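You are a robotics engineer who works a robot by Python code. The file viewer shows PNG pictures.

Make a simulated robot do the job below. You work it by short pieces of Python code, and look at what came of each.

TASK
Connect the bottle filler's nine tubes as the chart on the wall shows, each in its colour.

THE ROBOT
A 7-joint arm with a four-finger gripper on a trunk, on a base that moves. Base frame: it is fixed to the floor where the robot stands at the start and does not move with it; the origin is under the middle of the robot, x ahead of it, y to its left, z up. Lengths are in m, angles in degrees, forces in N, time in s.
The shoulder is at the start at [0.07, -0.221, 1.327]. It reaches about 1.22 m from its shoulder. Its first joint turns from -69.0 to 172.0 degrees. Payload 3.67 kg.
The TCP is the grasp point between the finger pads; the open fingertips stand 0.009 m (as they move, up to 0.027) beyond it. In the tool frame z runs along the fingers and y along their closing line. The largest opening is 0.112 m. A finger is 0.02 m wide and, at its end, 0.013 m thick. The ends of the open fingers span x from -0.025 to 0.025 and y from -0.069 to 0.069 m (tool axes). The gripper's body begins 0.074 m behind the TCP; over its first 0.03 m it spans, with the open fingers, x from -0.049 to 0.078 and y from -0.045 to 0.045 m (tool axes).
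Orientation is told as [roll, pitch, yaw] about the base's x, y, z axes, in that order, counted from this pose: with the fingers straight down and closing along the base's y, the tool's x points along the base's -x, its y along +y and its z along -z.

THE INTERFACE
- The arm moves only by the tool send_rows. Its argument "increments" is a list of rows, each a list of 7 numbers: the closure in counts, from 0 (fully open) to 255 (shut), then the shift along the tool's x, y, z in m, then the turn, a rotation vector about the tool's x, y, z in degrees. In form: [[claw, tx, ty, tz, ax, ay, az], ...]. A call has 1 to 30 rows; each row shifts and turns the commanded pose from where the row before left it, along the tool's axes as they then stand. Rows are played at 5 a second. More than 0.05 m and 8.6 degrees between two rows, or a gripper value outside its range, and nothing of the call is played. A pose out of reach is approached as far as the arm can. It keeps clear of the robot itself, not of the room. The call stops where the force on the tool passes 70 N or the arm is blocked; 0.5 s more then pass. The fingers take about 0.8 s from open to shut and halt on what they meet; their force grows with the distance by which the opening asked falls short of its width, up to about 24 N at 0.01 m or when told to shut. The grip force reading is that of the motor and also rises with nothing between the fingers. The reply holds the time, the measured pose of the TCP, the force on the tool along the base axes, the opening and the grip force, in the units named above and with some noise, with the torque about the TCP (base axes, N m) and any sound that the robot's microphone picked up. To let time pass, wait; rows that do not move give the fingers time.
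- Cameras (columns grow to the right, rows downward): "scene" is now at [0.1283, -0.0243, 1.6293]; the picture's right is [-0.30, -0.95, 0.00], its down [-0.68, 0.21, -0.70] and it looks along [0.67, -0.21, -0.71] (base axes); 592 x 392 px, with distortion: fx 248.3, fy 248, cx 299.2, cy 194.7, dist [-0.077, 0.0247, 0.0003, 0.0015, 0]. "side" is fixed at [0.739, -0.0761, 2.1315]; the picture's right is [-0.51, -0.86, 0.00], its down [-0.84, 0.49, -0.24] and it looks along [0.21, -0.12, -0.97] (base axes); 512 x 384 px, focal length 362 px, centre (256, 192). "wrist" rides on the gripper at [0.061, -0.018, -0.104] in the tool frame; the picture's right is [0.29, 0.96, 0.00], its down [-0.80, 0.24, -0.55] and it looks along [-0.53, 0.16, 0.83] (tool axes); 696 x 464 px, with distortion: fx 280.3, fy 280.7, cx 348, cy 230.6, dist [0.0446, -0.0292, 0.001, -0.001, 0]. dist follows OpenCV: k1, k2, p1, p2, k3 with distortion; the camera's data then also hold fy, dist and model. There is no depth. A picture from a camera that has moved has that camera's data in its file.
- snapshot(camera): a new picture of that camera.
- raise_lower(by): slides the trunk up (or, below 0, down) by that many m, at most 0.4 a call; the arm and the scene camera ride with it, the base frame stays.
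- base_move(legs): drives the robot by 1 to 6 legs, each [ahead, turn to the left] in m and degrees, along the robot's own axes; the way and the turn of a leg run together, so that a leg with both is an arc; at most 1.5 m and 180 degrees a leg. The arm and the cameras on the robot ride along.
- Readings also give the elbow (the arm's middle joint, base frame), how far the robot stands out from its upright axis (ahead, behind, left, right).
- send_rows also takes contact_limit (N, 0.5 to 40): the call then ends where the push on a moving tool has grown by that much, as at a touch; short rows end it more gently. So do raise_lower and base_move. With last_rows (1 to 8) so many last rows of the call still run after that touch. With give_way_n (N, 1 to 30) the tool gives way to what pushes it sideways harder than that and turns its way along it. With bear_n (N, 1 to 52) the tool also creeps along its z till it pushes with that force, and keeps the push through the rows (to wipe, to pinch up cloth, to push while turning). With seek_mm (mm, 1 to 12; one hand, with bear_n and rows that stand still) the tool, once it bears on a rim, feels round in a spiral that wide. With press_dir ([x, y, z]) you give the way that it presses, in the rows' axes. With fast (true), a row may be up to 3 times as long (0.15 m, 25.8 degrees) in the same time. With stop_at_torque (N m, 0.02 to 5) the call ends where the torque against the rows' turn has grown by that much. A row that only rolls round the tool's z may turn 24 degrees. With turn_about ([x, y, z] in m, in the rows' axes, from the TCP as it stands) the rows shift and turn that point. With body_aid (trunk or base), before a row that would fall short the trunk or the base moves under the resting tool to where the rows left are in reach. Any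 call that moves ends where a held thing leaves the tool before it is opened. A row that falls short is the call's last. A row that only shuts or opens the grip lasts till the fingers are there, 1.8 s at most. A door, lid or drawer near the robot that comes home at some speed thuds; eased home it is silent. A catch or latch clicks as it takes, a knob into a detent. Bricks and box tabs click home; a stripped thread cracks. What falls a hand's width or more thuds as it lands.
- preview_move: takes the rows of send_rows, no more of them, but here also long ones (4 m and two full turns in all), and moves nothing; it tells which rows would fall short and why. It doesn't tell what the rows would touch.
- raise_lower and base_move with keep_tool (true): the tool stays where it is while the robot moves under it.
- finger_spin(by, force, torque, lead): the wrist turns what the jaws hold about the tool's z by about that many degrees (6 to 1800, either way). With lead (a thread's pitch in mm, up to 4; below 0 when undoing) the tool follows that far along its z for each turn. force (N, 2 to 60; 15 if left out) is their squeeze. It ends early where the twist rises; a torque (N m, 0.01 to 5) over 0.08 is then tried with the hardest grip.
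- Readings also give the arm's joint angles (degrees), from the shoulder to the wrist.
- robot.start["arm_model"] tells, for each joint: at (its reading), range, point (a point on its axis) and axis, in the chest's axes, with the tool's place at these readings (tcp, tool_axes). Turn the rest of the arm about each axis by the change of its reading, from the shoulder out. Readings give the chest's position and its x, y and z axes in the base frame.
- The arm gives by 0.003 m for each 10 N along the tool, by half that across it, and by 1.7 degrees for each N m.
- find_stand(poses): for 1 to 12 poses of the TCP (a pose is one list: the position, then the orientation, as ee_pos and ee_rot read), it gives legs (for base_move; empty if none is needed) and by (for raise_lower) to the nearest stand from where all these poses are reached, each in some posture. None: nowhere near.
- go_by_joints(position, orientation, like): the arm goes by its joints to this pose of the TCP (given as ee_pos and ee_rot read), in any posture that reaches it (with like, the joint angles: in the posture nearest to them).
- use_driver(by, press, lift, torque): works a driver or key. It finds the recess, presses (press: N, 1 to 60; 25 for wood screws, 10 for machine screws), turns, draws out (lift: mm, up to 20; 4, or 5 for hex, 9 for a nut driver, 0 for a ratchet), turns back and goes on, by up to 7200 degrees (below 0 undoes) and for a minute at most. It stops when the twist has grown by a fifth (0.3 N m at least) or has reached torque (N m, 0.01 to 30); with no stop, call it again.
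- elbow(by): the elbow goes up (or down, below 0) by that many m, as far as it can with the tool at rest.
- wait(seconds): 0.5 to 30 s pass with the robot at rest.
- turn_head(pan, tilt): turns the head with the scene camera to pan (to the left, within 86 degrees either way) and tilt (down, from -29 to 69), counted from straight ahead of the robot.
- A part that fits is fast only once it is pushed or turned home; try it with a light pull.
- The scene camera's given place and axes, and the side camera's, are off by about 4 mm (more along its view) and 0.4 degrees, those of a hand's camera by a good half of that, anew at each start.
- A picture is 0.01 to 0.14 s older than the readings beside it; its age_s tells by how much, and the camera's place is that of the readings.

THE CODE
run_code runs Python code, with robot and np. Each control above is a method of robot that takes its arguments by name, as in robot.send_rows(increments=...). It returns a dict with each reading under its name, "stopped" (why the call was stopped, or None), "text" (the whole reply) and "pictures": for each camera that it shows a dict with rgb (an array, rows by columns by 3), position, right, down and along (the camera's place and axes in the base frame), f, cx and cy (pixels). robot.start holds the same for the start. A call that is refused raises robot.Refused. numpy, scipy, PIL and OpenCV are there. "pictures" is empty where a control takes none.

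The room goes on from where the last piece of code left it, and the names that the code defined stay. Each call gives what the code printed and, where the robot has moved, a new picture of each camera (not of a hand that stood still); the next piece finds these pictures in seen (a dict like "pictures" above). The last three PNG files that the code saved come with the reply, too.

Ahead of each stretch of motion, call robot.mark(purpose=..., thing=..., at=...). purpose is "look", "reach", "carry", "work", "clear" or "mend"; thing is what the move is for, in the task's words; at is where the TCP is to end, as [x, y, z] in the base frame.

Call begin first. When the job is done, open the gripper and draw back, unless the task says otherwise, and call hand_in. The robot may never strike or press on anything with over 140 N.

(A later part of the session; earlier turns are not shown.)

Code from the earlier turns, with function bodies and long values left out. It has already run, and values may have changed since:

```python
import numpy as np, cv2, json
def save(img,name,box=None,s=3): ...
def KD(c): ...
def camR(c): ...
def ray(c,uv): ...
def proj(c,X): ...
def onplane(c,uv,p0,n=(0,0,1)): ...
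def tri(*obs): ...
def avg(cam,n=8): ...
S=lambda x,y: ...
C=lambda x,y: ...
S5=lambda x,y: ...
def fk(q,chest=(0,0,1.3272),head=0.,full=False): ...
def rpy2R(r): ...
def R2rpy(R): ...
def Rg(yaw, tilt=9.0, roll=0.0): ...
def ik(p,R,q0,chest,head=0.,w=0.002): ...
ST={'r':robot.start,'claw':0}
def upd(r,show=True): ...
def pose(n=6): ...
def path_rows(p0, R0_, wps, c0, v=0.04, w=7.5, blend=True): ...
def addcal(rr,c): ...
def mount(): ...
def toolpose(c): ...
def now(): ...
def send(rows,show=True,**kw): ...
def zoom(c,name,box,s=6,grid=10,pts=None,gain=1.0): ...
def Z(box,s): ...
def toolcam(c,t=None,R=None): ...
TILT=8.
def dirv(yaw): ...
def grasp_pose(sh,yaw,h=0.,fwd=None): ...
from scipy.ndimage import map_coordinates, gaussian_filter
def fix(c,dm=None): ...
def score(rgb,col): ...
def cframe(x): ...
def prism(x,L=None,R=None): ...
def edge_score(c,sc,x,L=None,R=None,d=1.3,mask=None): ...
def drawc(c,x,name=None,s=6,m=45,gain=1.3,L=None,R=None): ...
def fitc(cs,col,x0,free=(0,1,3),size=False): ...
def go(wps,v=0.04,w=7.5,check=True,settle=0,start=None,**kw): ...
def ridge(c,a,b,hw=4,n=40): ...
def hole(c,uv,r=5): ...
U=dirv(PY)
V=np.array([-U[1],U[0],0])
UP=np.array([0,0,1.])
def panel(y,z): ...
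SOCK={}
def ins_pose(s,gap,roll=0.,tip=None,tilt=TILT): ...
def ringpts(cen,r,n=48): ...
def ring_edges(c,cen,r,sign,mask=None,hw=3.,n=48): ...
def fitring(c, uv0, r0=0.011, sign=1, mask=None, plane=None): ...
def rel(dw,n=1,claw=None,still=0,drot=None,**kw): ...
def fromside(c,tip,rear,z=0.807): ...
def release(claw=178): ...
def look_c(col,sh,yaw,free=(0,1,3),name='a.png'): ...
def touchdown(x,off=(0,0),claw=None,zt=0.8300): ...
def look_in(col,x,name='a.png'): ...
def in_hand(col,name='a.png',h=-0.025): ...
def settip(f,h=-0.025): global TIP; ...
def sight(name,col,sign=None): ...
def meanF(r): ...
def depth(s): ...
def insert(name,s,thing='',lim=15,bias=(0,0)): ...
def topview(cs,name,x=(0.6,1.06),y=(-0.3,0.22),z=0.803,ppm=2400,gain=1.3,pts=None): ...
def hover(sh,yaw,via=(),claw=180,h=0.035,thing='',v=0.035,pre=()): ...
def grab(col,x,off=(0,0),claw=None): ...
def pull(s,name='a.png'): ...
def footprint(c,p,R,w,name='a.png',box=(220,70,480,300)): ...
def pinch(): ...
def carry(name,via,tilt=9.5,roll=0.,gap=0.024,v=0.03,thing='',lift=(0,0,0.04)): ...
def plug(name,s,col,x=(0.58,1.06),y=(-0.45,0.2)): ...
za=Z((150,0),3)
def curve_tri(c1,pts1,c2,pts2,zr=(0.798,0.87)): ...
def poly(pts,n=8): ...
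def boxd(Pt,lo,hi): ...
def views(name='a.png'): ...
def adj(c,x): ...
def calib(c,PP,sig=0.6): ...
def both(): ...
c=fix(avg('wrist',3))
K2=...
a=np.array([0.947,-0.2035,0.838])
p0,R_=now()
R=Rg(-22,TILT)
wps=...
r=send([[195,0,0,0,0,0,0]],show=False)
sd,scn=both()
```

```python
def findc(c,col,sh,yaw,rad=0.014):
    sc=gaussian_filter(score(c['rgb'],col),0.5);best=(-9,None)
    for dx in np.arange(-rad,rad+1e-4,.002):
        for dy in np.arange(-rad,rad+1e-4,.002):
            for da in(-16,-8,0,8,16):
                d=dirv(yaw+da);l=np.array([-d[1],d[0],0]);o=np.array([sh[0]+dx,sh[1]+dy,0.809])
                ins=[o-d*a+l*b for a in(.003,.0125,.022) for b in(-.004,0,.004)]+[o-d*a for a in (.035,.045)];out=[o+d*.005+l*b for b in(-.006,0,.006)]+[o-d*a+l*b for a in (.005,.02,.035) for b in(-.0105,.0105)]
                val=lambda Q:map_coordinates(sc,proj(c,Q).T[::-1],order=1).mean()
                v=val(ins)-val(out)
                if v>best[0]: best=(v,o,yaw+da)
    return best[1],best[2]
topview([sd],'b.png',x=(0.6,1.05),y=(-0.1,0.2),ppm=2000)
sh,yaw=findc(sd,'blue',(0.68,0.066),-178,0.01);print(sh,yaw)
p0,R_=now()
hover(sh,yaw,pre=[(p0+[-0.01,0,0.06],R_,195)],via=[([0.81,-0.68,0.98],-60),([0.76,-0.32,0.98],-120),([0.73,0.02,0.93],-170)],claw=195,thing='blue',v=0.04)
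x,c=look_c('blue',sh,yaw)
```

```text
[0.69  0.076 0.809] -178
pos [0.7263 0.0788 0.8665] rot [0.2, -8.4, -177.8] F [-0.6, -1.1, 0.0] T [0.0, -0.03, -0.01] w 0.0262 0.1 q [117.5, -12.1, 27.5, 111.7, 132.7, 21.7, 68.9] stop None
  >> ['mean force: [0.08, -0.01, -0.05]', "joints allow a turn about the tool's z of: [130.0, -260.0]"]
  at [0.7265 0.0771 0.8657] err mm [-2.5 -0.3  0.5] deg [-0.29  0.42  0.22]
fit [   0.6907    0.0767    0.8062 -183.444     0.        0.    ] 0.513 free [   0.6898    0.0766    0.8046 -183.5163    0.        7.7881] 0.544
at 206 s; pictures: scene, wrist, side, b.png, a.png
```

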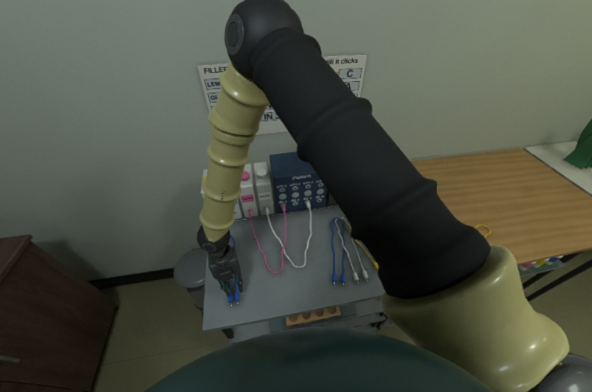

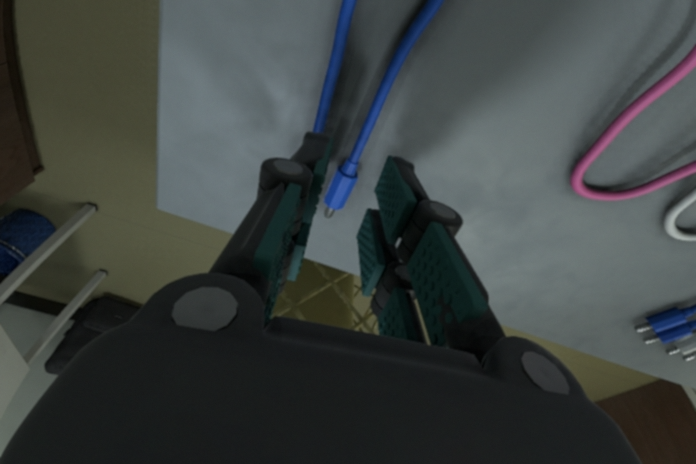

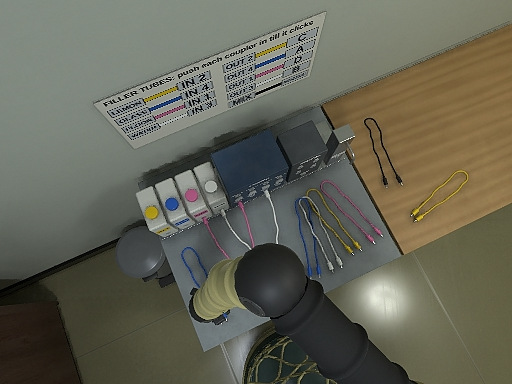

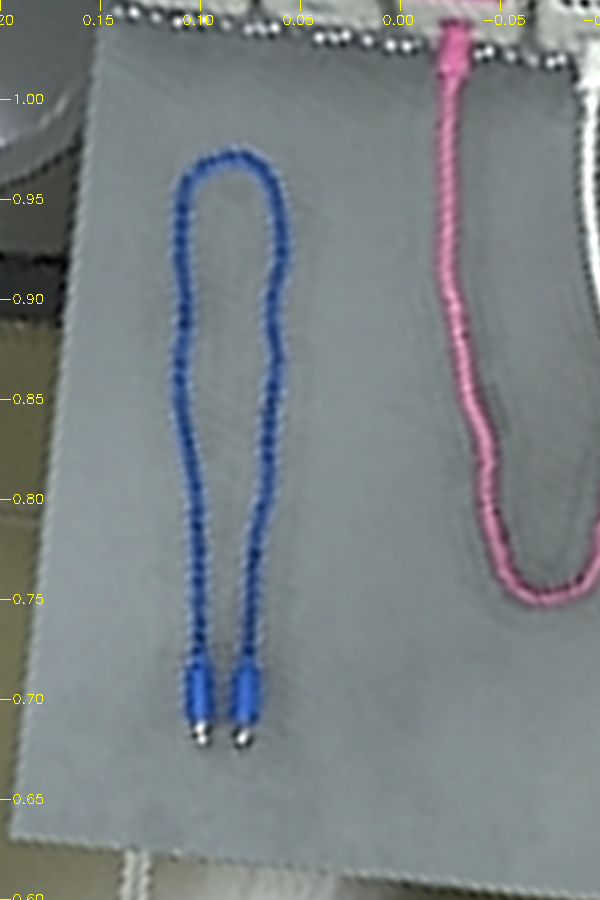

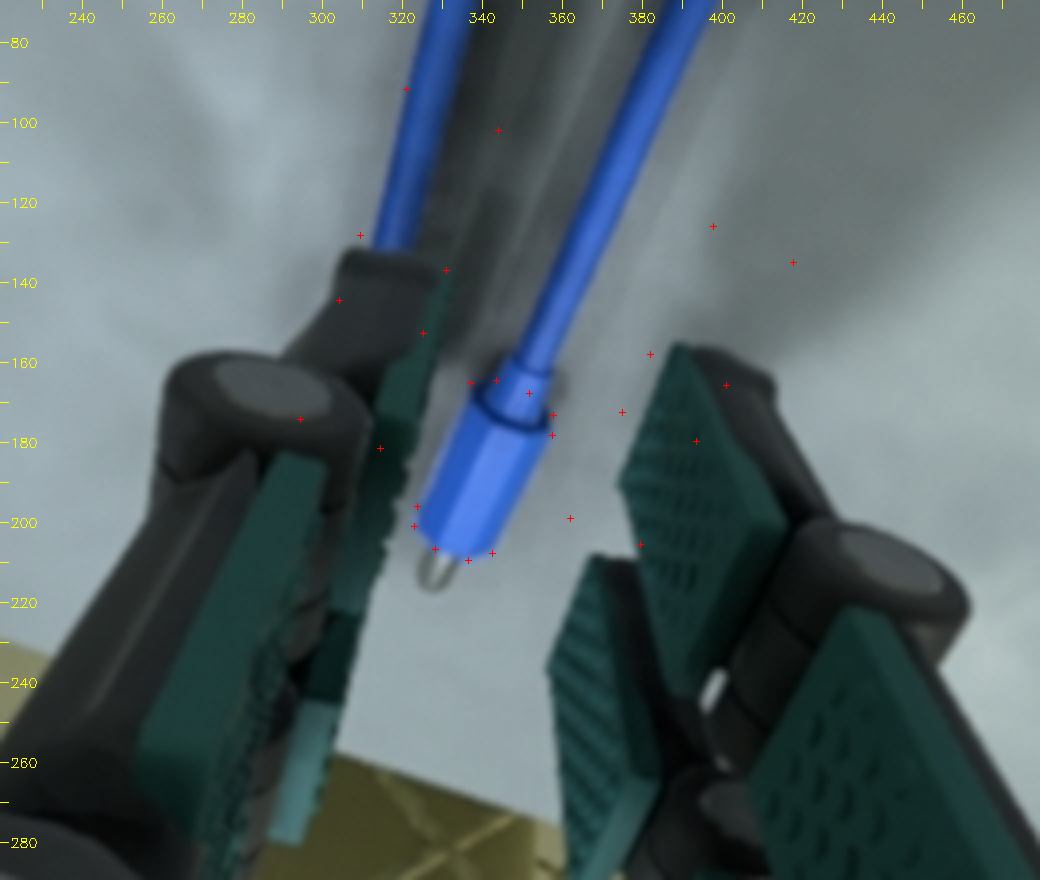

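```python
def claw_for(w): return int(round(np.interp(w,[0.0,0.016,0.0188,0.0245,0.0262,0.0312,0.0335,0.112],[255,220,212,200,195,183,178,0])))
def spread(x,side,land_off,back=0.034,push=0.009):
    # side: +1 neighbour on the tool's left, -1 on its right
    d=dirv(x[3]);l=np.array([-d[1],d[0],0])
    touchdown(x,(-back,land_off),claw_for(0.016))
    z=now()[0][2];assert z<0.8328,'stopped high'
    p0,R_=now();t=R_.T@(l*side*push+UP*0.0004)
    send([[claw_for(0.028)]+[float(a) for a in t/2]+[0,0,0],[claw_for(0.040)]+[float(a) for a in t/2]+[0,0,0],[claw_for(0.040),0,0,0,0,0,0],[claw_for(0.040),0,0,0,0,0,0]],show=False)
spread(x,-1,0.0008)
c=fix(avg('wrist',3));zoom(c,'a.png',(220,70,480,330),4,gain=1.4)
sd,scn=both();topview([c,sd,scn],'b.png',x=(0.62,0.86),y=(0.0,0.18),ppm=2600)
```

```text
at [0.7618 0.0728 0.8362] err mm [-1.7  1.2 -0.8] deg [-0.25 -0.09  0.22]
pos [0.7627 0.0739 0.8302] rot [0.2, -7.9, 176.9] F [-0.7, -0.6, 0.8] T [-0.01, 0.02, 0.02] w 0.0149 0.0 q [113.0, -11.4, 25.3, 106.0, 133.2, 21.8, 70.3] stop stopped in row 6: the force on the tool changed by as much as was asked; the commanded pose now lies on the row's line, as far along as the tool got
  >> ["joints allow a turn about the tool's z of: [120.0, -260.0]", "stopped in row 6: the force on the tool changed by as much as was asked; the commanded pose now lies on the row's line, as far along as the tool got"]
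  at [0.7621 0.0729 0.829 ] err mm [-1.5  1.3  4. ] deg [-0.23 -0.13  0.33]
at 210 s; pictures: scene, wrist, side, a.png, b.png
```

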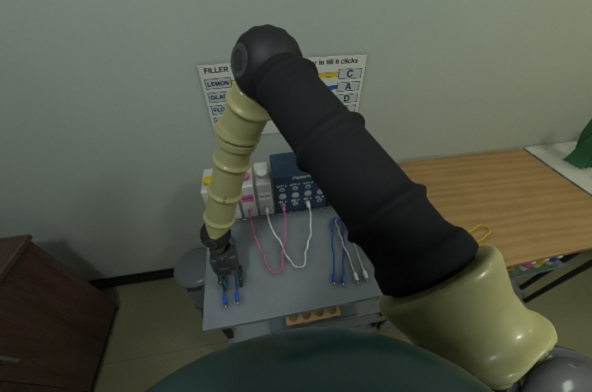

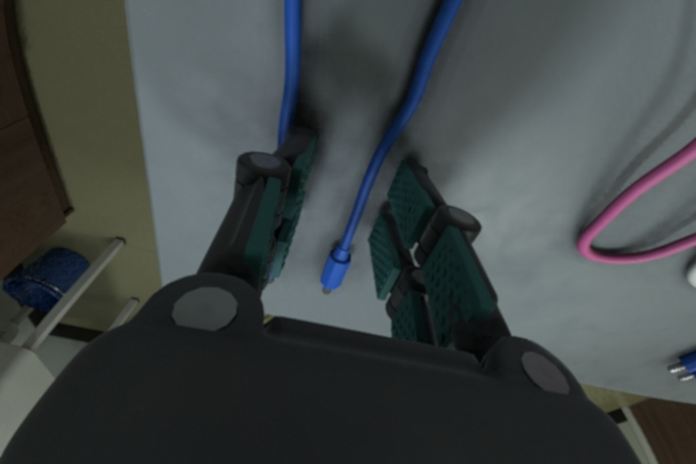

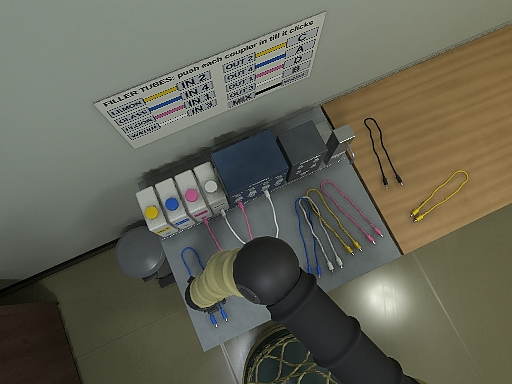

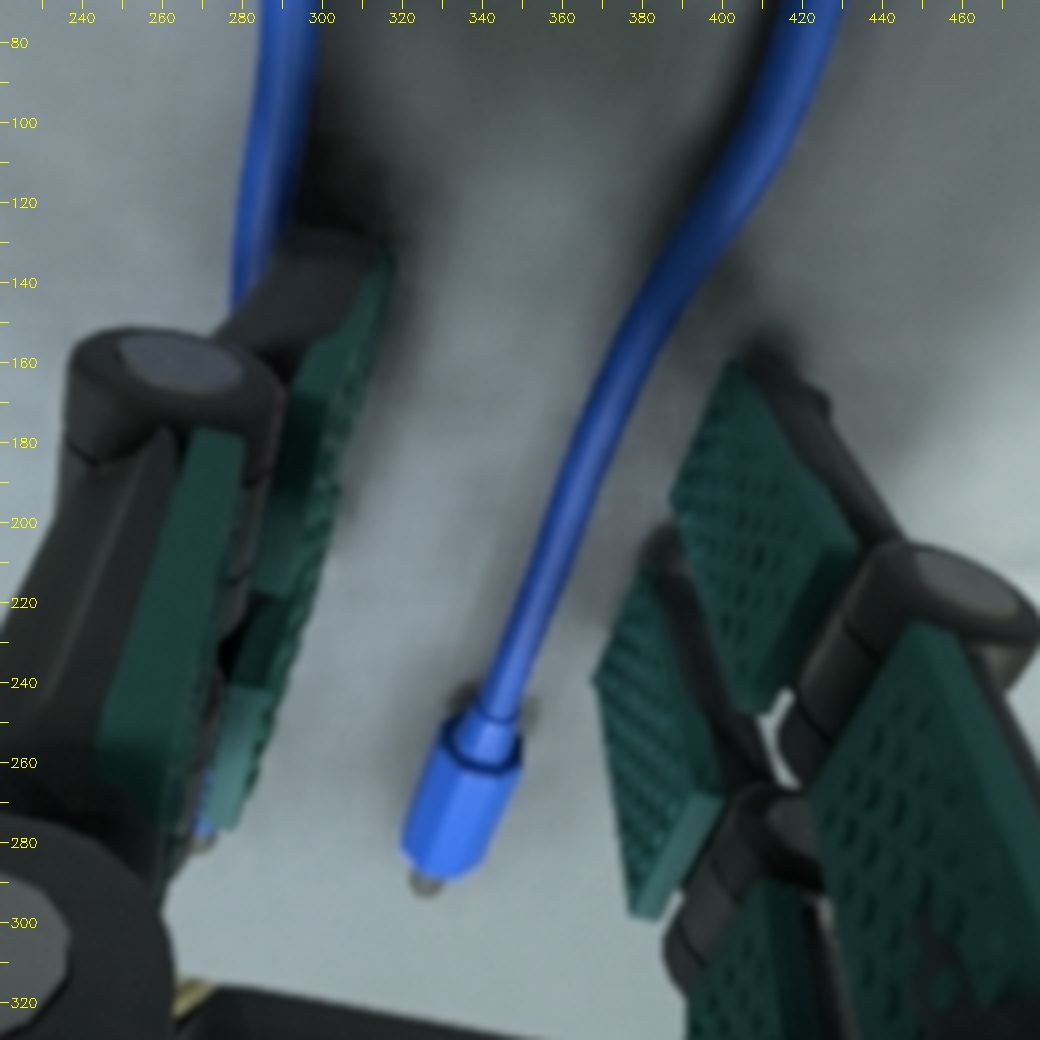

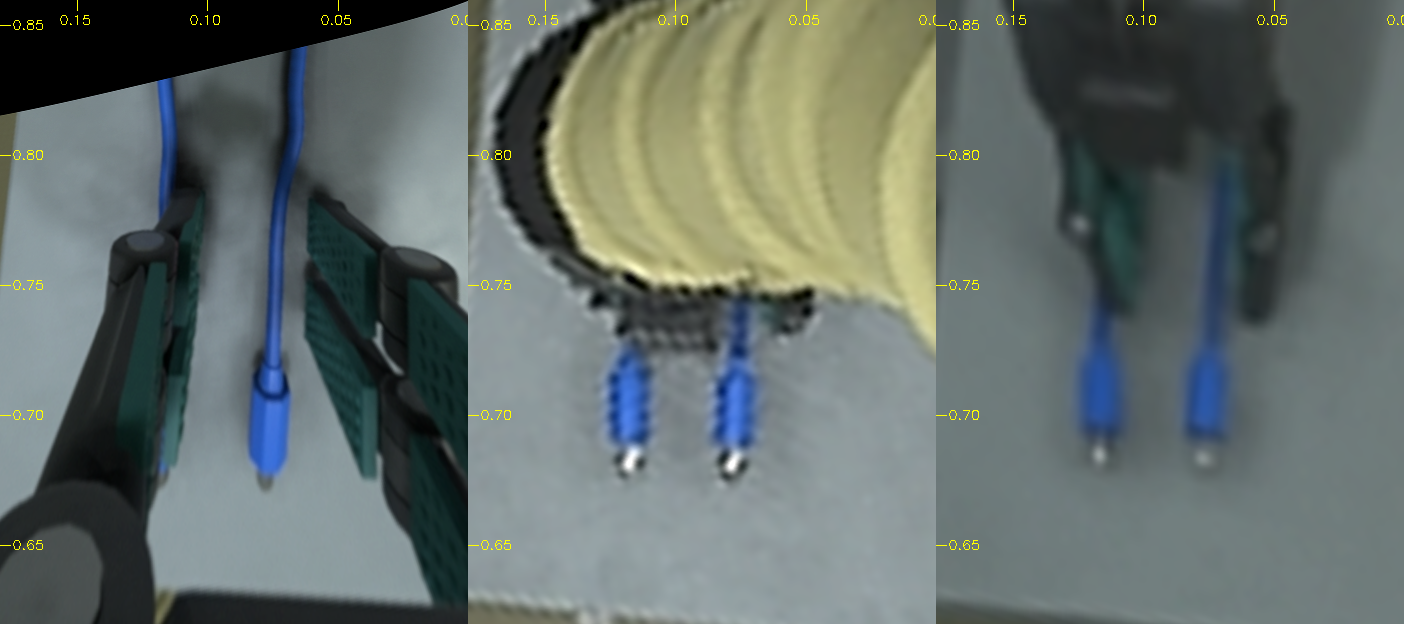

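```python
def slide_grab(col,x,claw=190):
    c=fix(avg('wrist',3));p0,R_=now();x=np.array(x,float);x[2]=p0[2]-0.0245
    x=fitc([c],col,x,(0,1,3))[0];p,R=grasp_pose(x,x[3]);p[2]=p0[2];print('coupler',x)
    d=dirv(x[3]);m=p0+(p-p0)-d*((p-p0)@d)*0.8
    go([(m,R,claw),(p,R,claw)],v=0.008,settle=1,show=False)
    r=send([[255,0,0,0,0,0,0],[255,0,0,0,0,0,0]],show=False);print('width',r['width'],r['finger_force'],r['ee_pos'],meanF(r))
    f,c=in_hand(col,'g.png');settip(f)
    return f,r['width'],c
f,w,cg=slide_grab('blue',x)
assert 0.0132<w<0.0155 and 0.033<f<0.044
robot.mark(purpose='carry',thing='blue tube coupler to GLASS',at=[float(a) for a in ins_pose(SOCK['GLASS'],-0.013)[0]])
p0,R_=now()
r=go([(p0+[0.005,0,0.05],R_,255),(np.array([0.79,0.06,1.08]),Rg(-140,TILT),255),(np.array([0.82,0.04,1.22]),Rg(-85,TILT),255),(np.array([0.82,0.02,1.30]),Rg(-25,TILT),255)],v=0.03,settle=3)
sd,scn=views()
```

```text
coupler [   0.6902    0.0774    0.8057 -182.3666    0.        0.    ]
  at [0.7283 0.0761 0.8298] err mm [-0.9  0.3 -0.4] deg [-0.04  0.3   0.22]
width 0.0139 23.8 [0.7283, 0.0752, 0.83] [-0.1  0.   0.2]
shoulder fwd mm 38.6
pos [0.8174 0.0181 1.3007] rot [0.2, -8.0, -24.8] F [0.2, -0.5, -0.7] T [-0.04, -0.02, 0.0] w 0.0139 23.7 q [129.7, 25.6, 68.0, 113.7, 114.0, 76.4, -76.5] stop None
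  >> ['mean force: [0.25, -0.1, -0.49]', "joints allow a turn about the tool's z of: [280.0, -100.0]"]
  at [0.8186 0.0181 1.3005] err mm [-1.4 -1.9  0.5] deg [ 0.19 -0.24  0.09]
at 219 s; pictures: scene, wrist, side, g.png, a.png
```

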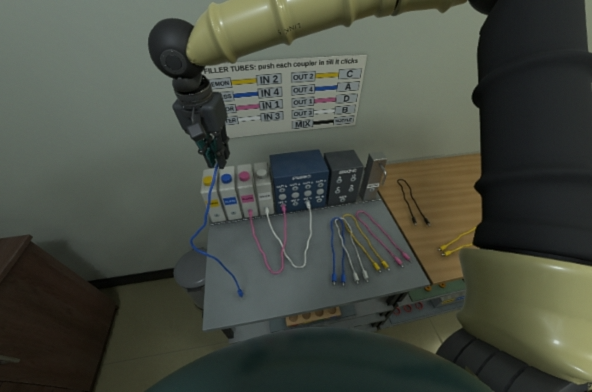

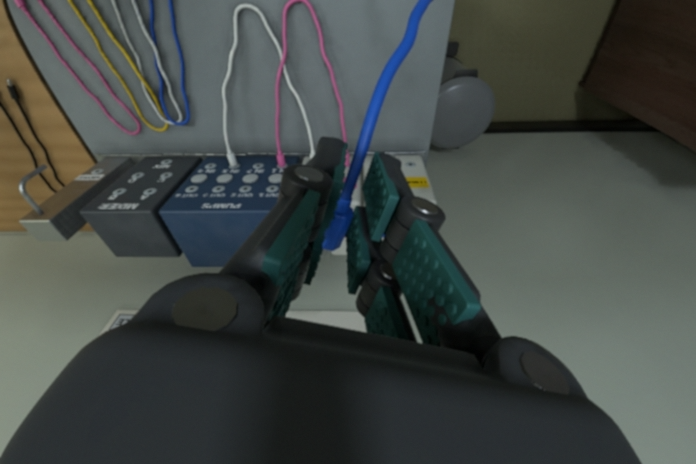

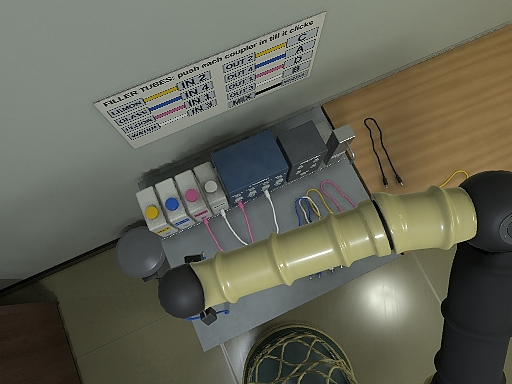

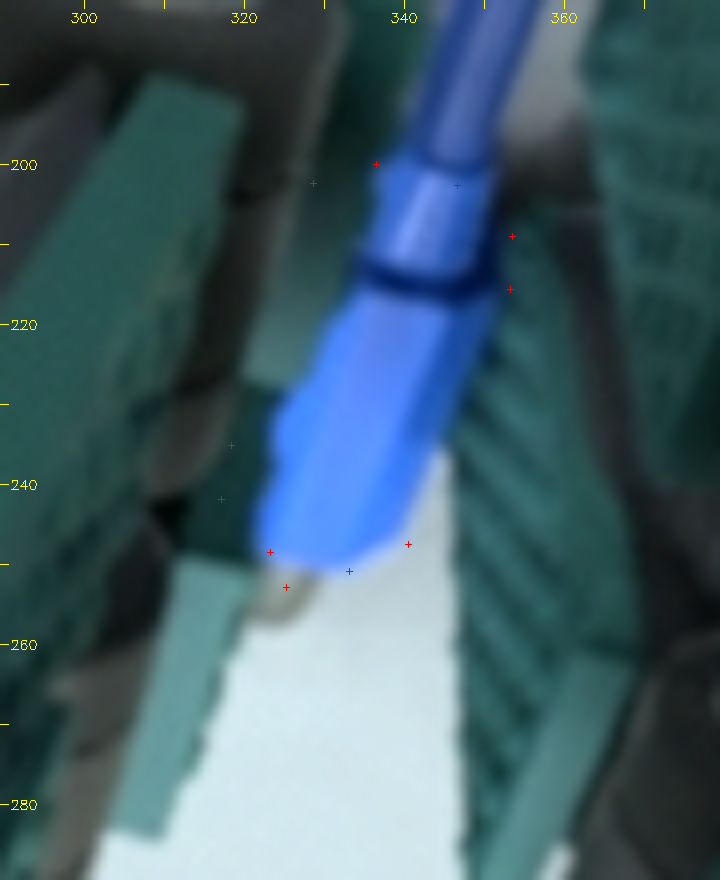

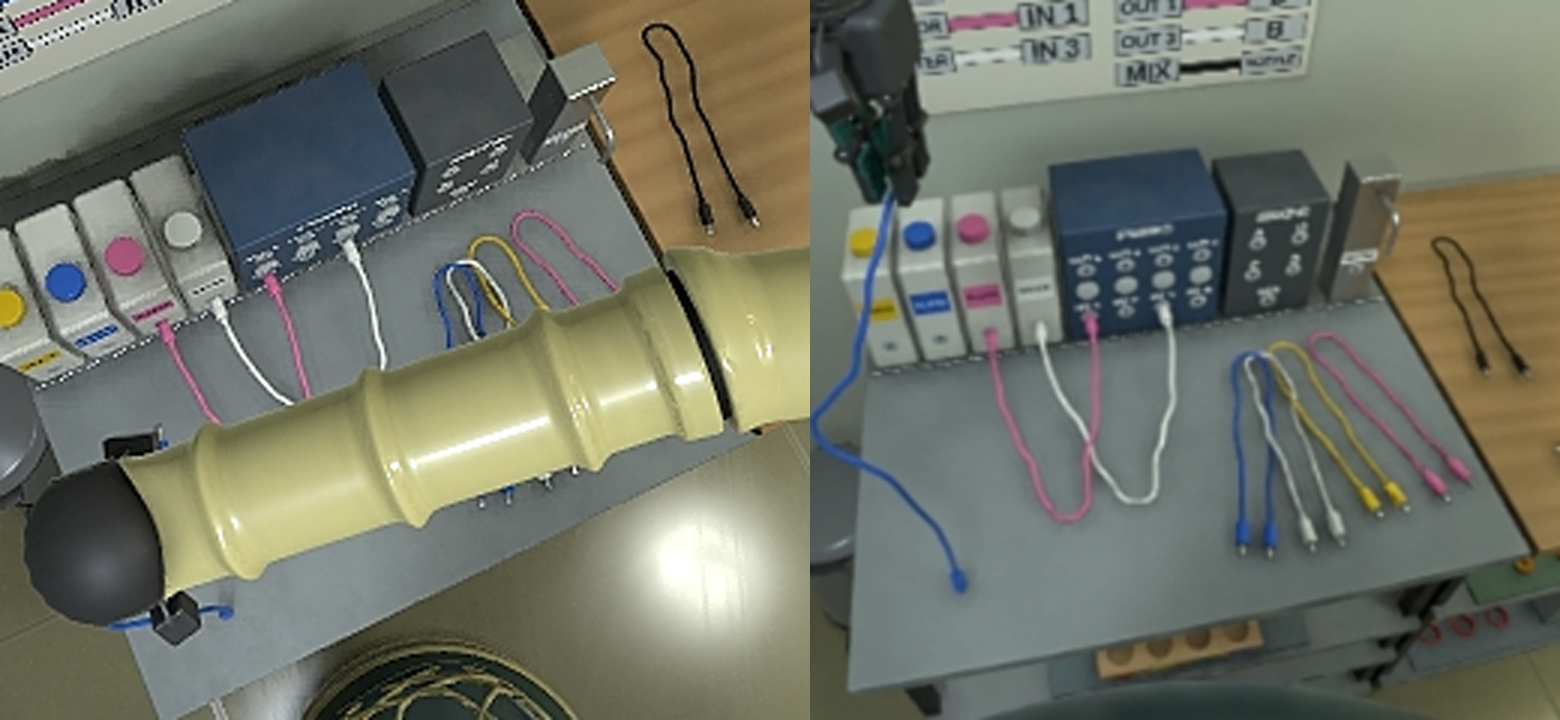

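```python
sd,scn=both();E_=tri((sd,(226,314)),(scn,(240,293.5)));print(E_)
p0,R_=now();off=E_[0]-p0;print(off)
t=np.array([0.675,-0.09,0])-off*[1,1,0];zt=0.825-off[2];print(t,zt)
r=go([(np.r_[t[:2],zt+0.02],Rg(-20,TILT),255),(np.r_[t[:2],zt-0.015],Rg(-20,TILT),255)],v=0.02,settle=2)
s=SOCK['GLASS'];p,R=ins_pose(s,0.024,tilt=9.5)
r=go([(np.array([t[0]+0.025,t[1]+0.04,zt-0.08]),Rg(-18,TILT),255),(np.array([0.88,0.0,1.08]),Rg(-14,TILT),255),(np.array([0.925,0.04,0.95]),R,255),(p-U*0.012+UP*0.012,R,255),(p,R,255)],v=0.025,settle=2)
s=sight('GLASS','blue')
sd,scn=both();topview([sd,scn],'b.png',x=(0.58,1.06),y=(-0.4,0.22),ppm=1300)
```

```text
(array([0.6984, 0.0629, 0.8349]), [0.003, 0.003])
[-0.1203  0.0448 -0.4656]
[ 0.7953 -0.1348  0.    ] 1.290623665225061
pos [ 0.7934 -0.1354  1.2771] rot [0.0, -7.9, -20.0] F [-0.3, 0.1, 0.4] T [0.0, -0.02, 0.02] w 0.0139 24.2 q [131.7, 43.9, 63.4, 124.4, 108.5, 78.2, -87.8] stop None
  >> ['mean force: [-0.01, 0.18, -0.26]', "joints allow a turn about the tool's z of: [300.0, -80.0]"]
  at [ 0.7953 -0.1357  1.2763] err mm [ 0.1 -1.   0.7] deg [0.15 0.02 0.  ]
pos [0.9598 0.0412 0.8769] rot [-0.3, -9.6, -6.5] F [0.1, 0.2, -0.8] T [-0.02, 0.0, -0.01] w 0.0139 23.7 q [96.2, 14.5, 53.9, 92.5, 84.1, 54.7, -92.9] stop None
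  >> ['mean force: [0.39, -0.21, -0.58]', "joints allow a turn about the tool's z of: [270.0, -80.0]"]
  at [0.9604 0.0413 0.8767] err mm [ 0.3 -1.  -0.7] deg [-0.31 -0.    0.08]
shoulder fwd mm 37.6
GLASS seen [1.0361 0.0359 0.8531] r 11.33 31 vs stored [ 2.6 -0.6] tip-socket [-23.6  -3.6  -0. ]
at 230 s; pictures: scene, wrist, side, a.png, b.png
```

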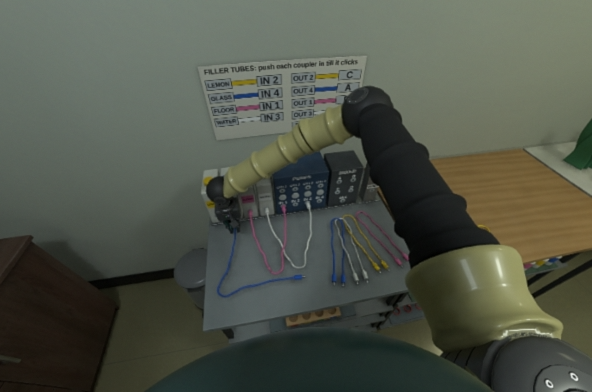

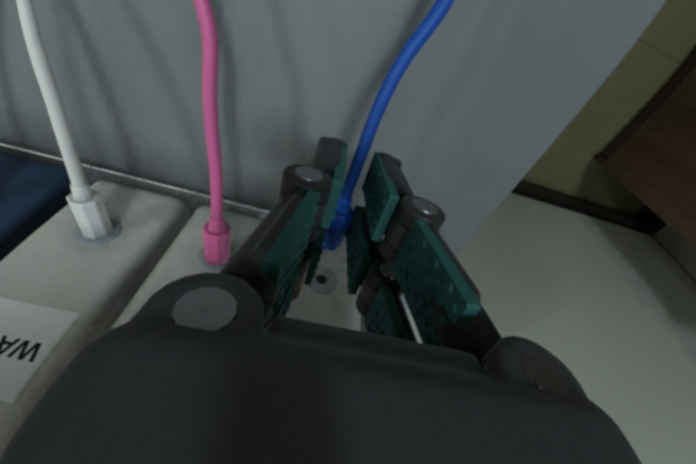

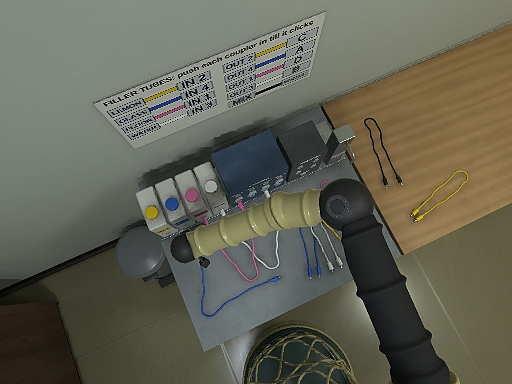

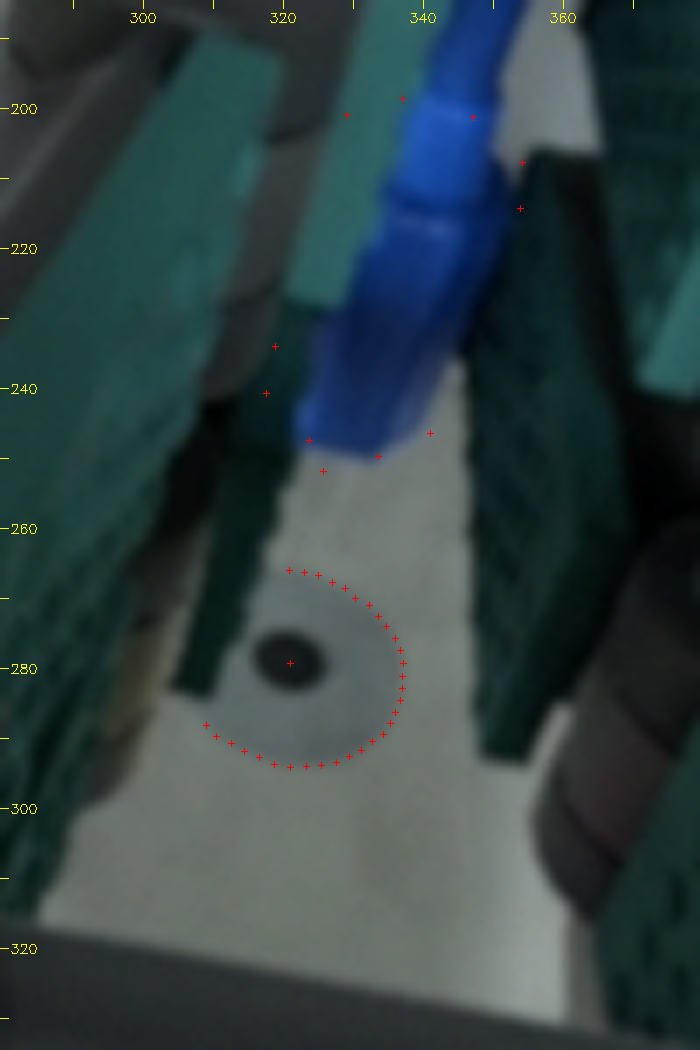

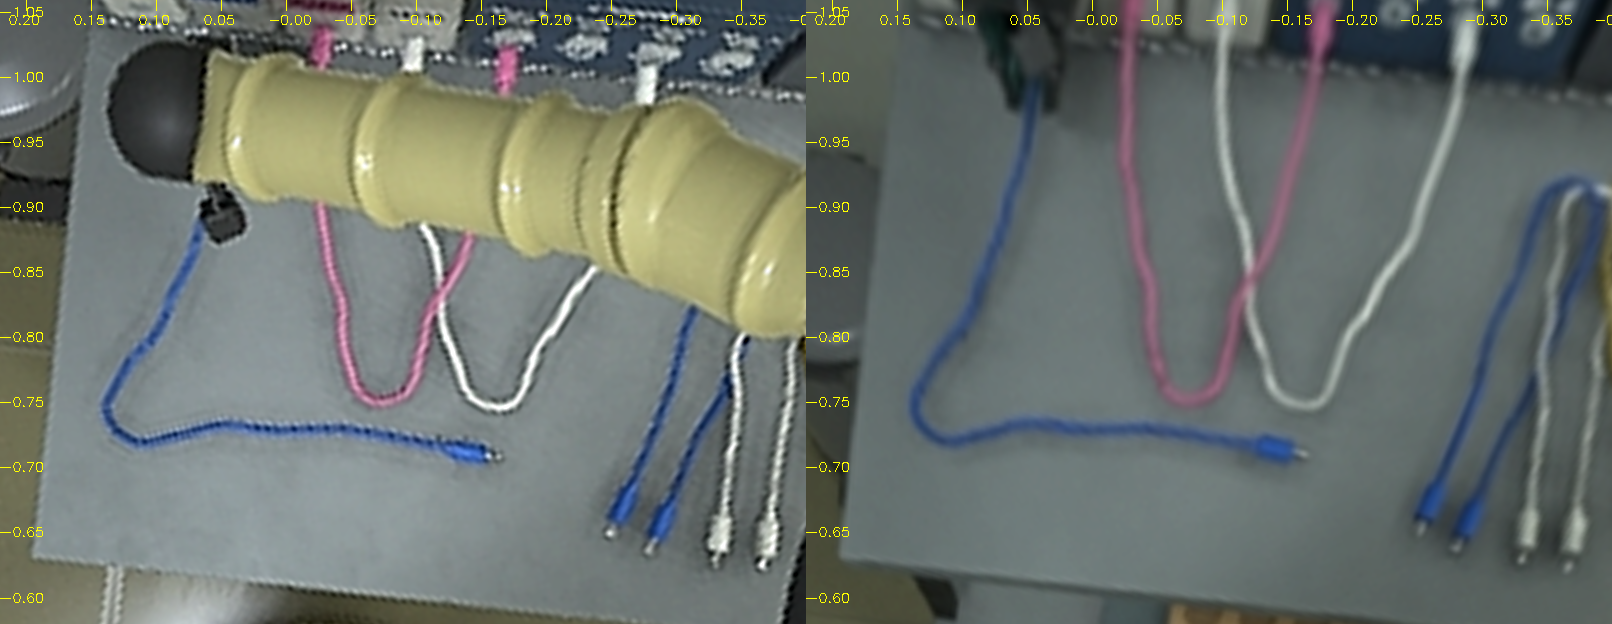

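```python
def pull(s,name='a.png'):
    F=meanF(ST['r'])@U
    for i in range(3):
        r=rel(-U*((4.2-F)/2900+(0.0010 if i==0 else 0)),1,still=3,show=False);F3=meanF(r);F=F3@U
        print('pull',F3@np.c_[U,V,UP],'depth',depth(s),[l for l in r['text'].split('\n') if 'heard' in l])
        if F>2.5 or depth(s)[0]<10.5: break
    if name: zoom(avg('wrist',3),name,(290,200,370,290),6,gain=1.8)
    return F
def plug(name,s,col,x=(0.56,1.06),y=(-0.45,0.2)):
    global sd,scn
    r=insert(name,s,col)
    if 'snap' not in r['text']:
        zoom(avg('wrist',3),'a.png',(290,200,370,290),8,gain=1.8);print('NO SNAP');return False
    F=pull(s);SOCK[name]=(SOCK[name]+s)/2
    sd,scn=both();topview([sd,scn],'b.png',x=x,y=y,ppm=1300)
    return F>2.5
settip(0.038)
ok=plug('GLASS',s,'blue');print(ok)
```

```text
pos [0.996  0.043  0.8785] rot [-0.5, -9.3, -6.7] F [-4.0, -2.4, 2.1] T [-0.07, 0.04, -0.05] w 0.0139 24.0 q [95.1, 13.4, 54.8, 86.4, 87.3, 55.2, -98.3] stop stopped in row 12: the force on the tool changed by as much as was asked; the commanded pose now lies on the row's line, as far along as the tool got
  >> ["joints allow a turn about the tool's z of: [270.0, -70.0]", 'heard: snap', "stopped in row 12: the force on the tool changed by as much as was asked; the commanded pose now lies on the row's line, as far along as the tool got"]
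depth [13.4 -0.1  1.5]
pull [ 4.9459 -3.0719  0.19  ] depth [12.3 -0.1 -0.7] []
True
at 235 s; pictures: scene, wrist, side, a.png, b.png
```

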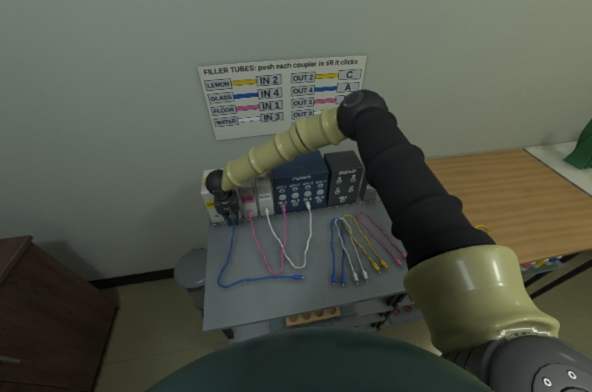

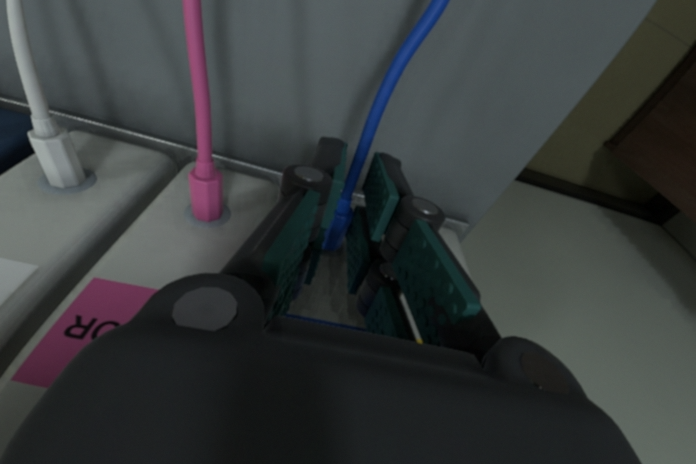

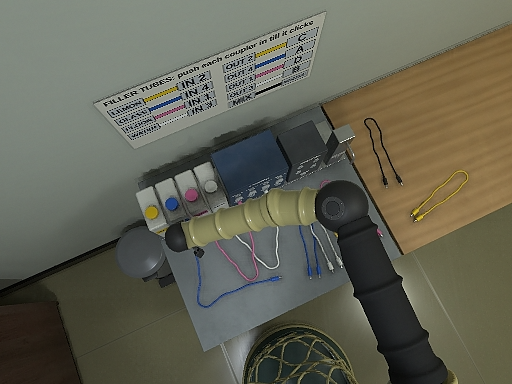

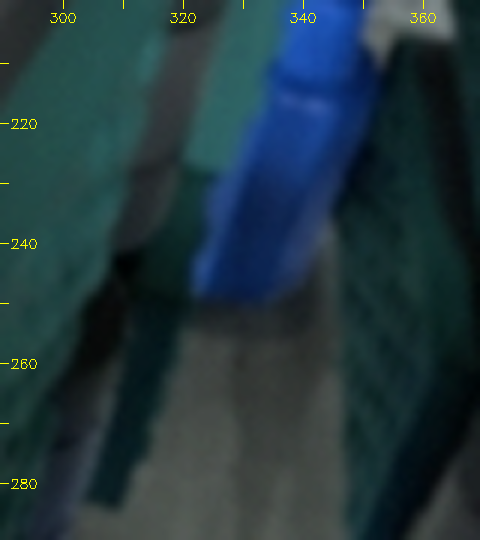

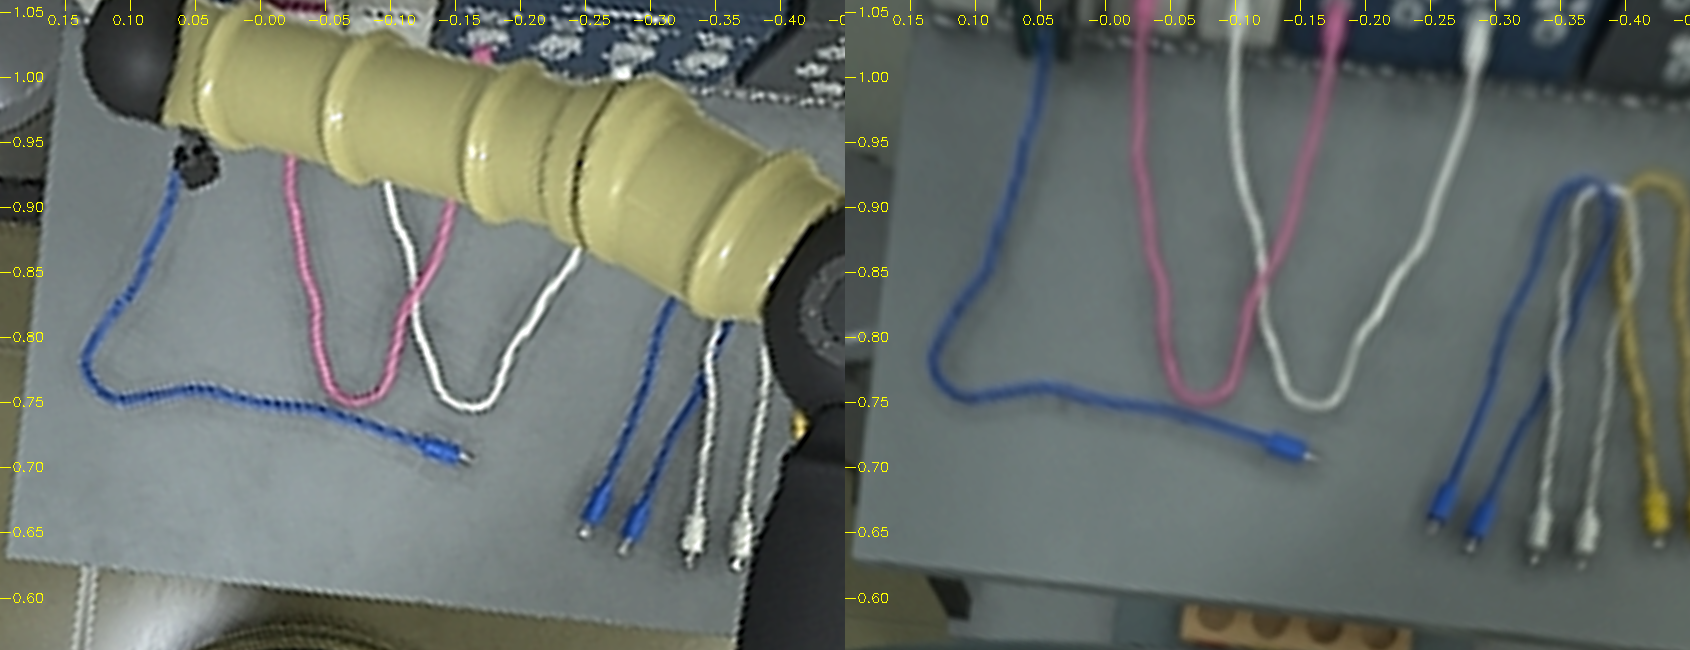

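```python
def leave():
    p0,R_=release();return [(p0-U*0.012+UP*0.03,R_,178),(p0-U*0.06+UP*0.06,R_,183)]
sh,yaw=findc(sd,'blue',(0.710,-0.152),-105,0.008);print(sh,yaw)
hover(sh,yaw,pre=leave(),via=[([0.76,-0.09,0.92],-90)],claw=192,thing='blue')
x,c=look_c('blue',sh,yaw)
```

```text
[ 0.708 -0.152  0.809] -113
pos [ 0.7201 -0.1145  0.8678] rot [-0.1, -8.2, -112.7] F [-0.8, -0.1, -1.1] T [-0.02, -0.04, -0.01] w 0.0281 0.0 q [97.8, 32.1, 48.4, 123.4, 77.6, 62.8, 24.4] stop None
  >> ['mean force: [-0.11, -0.19, -0.14]', "joints allow a turn about the tool's z of: [150.0, -200.0]"]
  at [ 0.7202 -0.1153  0.8672] err mm [-3.   0.8  2. ] deg [-0.28  0.13  0.24]
fit [   0.7098   -0.1528    0.8062 -109.1983    0.        0.    ] 0.512 free [   0.7095   -0.1545    0.8037 -109.3357    0.        3.2292] 0.551
at 240 s; pictures: scene, wrist, side, a.png
```

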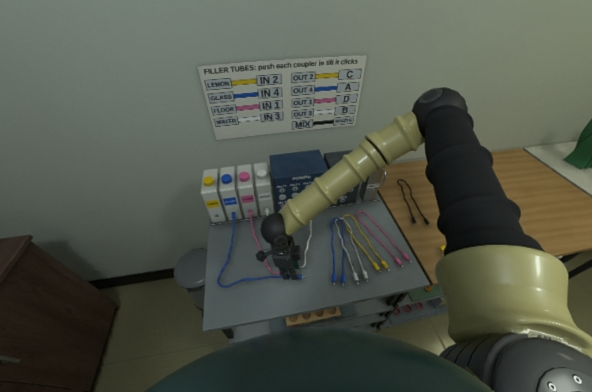

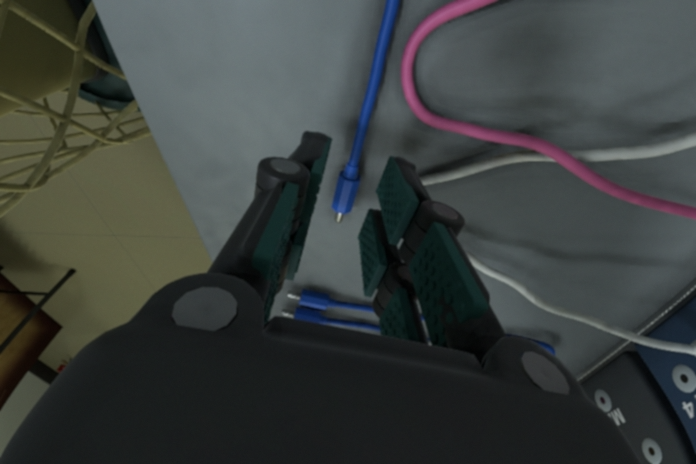

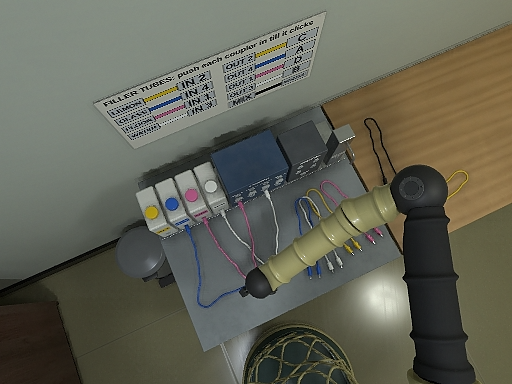

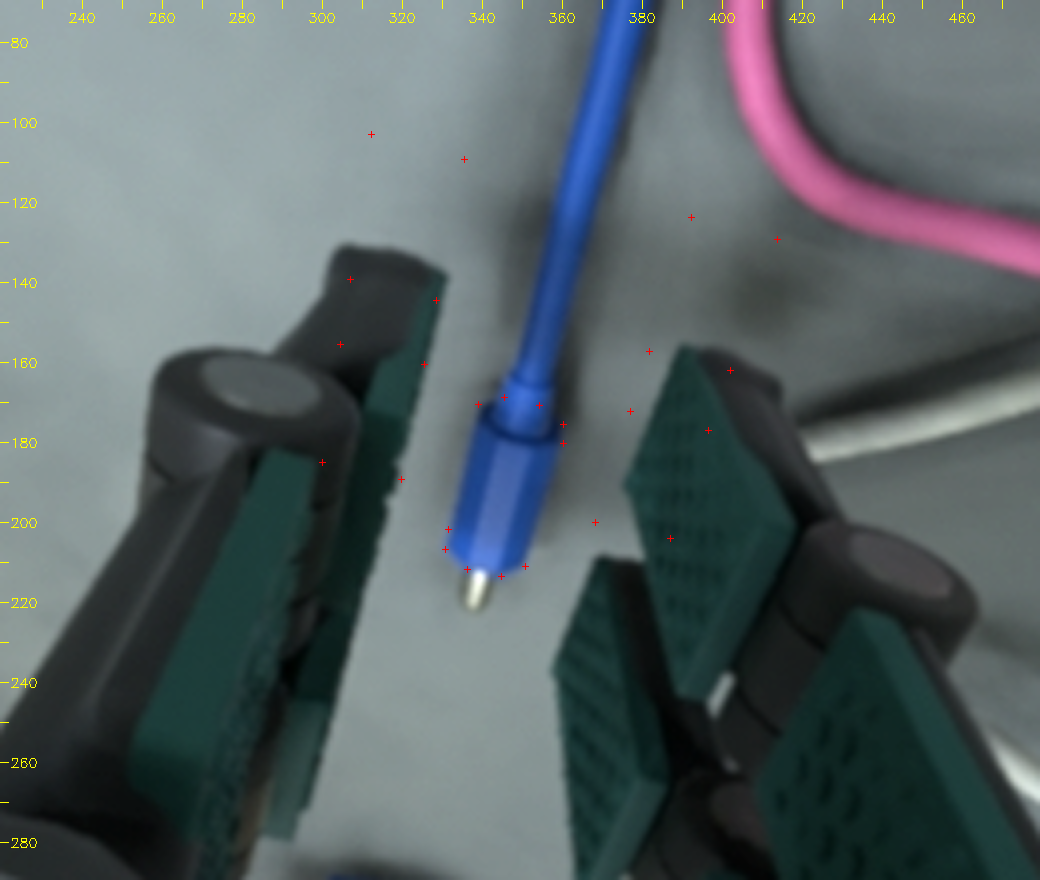

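```python
f,w,cg=grab('blue',x,(0,-0.001))
if 0.0132<w<0.0155 and 0.035<f<0.044:
    carry('IN4',[([0.75,-0.15,1.0],-90),([0.85,-0.27,0.99],-40)],thing='blue',lift=(0,0,0.06));s=sight('IN4','blue')
    sd,scn=both();topview([sd,scn],'b.png',x=(0.58,1.06),y=(-0.45,0.2),ppm=1300)
```

```text
at [ 0.7205 -0.1162  0.8368] err mm [-1.2 -0.5 -0.2] deg [ 0.15  0.22 -0.29]
pos [ 0.7211 -0.1144  0.8309] rot [-0.3, -7.7, -109.5] F [0.9, -0.9, 0.0] T [0.02, -0.03, 0.01] w 0.0281 0.1 q [94.2, 31.1, 47.4, 120.7, 73.8, 61.2, 22.1] stop stopped in row 7: the force on the tool changed by as much as was asked; the commanded pose now lies on the row's line, as far along as the tool got
  >> ["joints allow a turn about the tool's z of: [160.0, -200.0]", "stopped in row 7: the force on the tool changed by as much as was asked; the commanded pose now lies on the row's line, as far along as the tool got"]
  at [ 0.7205 -0.1151  0.8303] err mm [-1.2  0.6  5.3] deg [ 0.13  0.04 -0.46]
width 0.014 24.0 z 0.8302846414099195 0.8306
shoulder fwd mm 40.2
pos [ 0.9195 -0.3112  0.8762] rot [0.2, -9.2, -6.1] F [-1.0, 0.3, -0.4] T [-0.01, -0.02, -0.02] w 0.014 24.3 q [104.5, 47.6, 42.0, 105.9, 79.2, 47.4, -113.0] stop None
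  >> ['mean force: [0.58, 0.73, -0.37]', "joints allow a turn about the tool's z of: [290.0, -60.0]"]
  at [ 0.9196 -0.3111  0.8767] err mm [ 2.3  3.  -0.9] deg [0.25 0.14 0.64]
shoulder fwd mm 39.4
IN4 seen [ 0.9945 -0.324   0.8557] r 11.43 22 vs stored [-0.8  1.7] tip-socket [-22.1   4.7  -2.8]
at 249 s; pictures: scene, wrist, side, g.png, a.png, b.png
```

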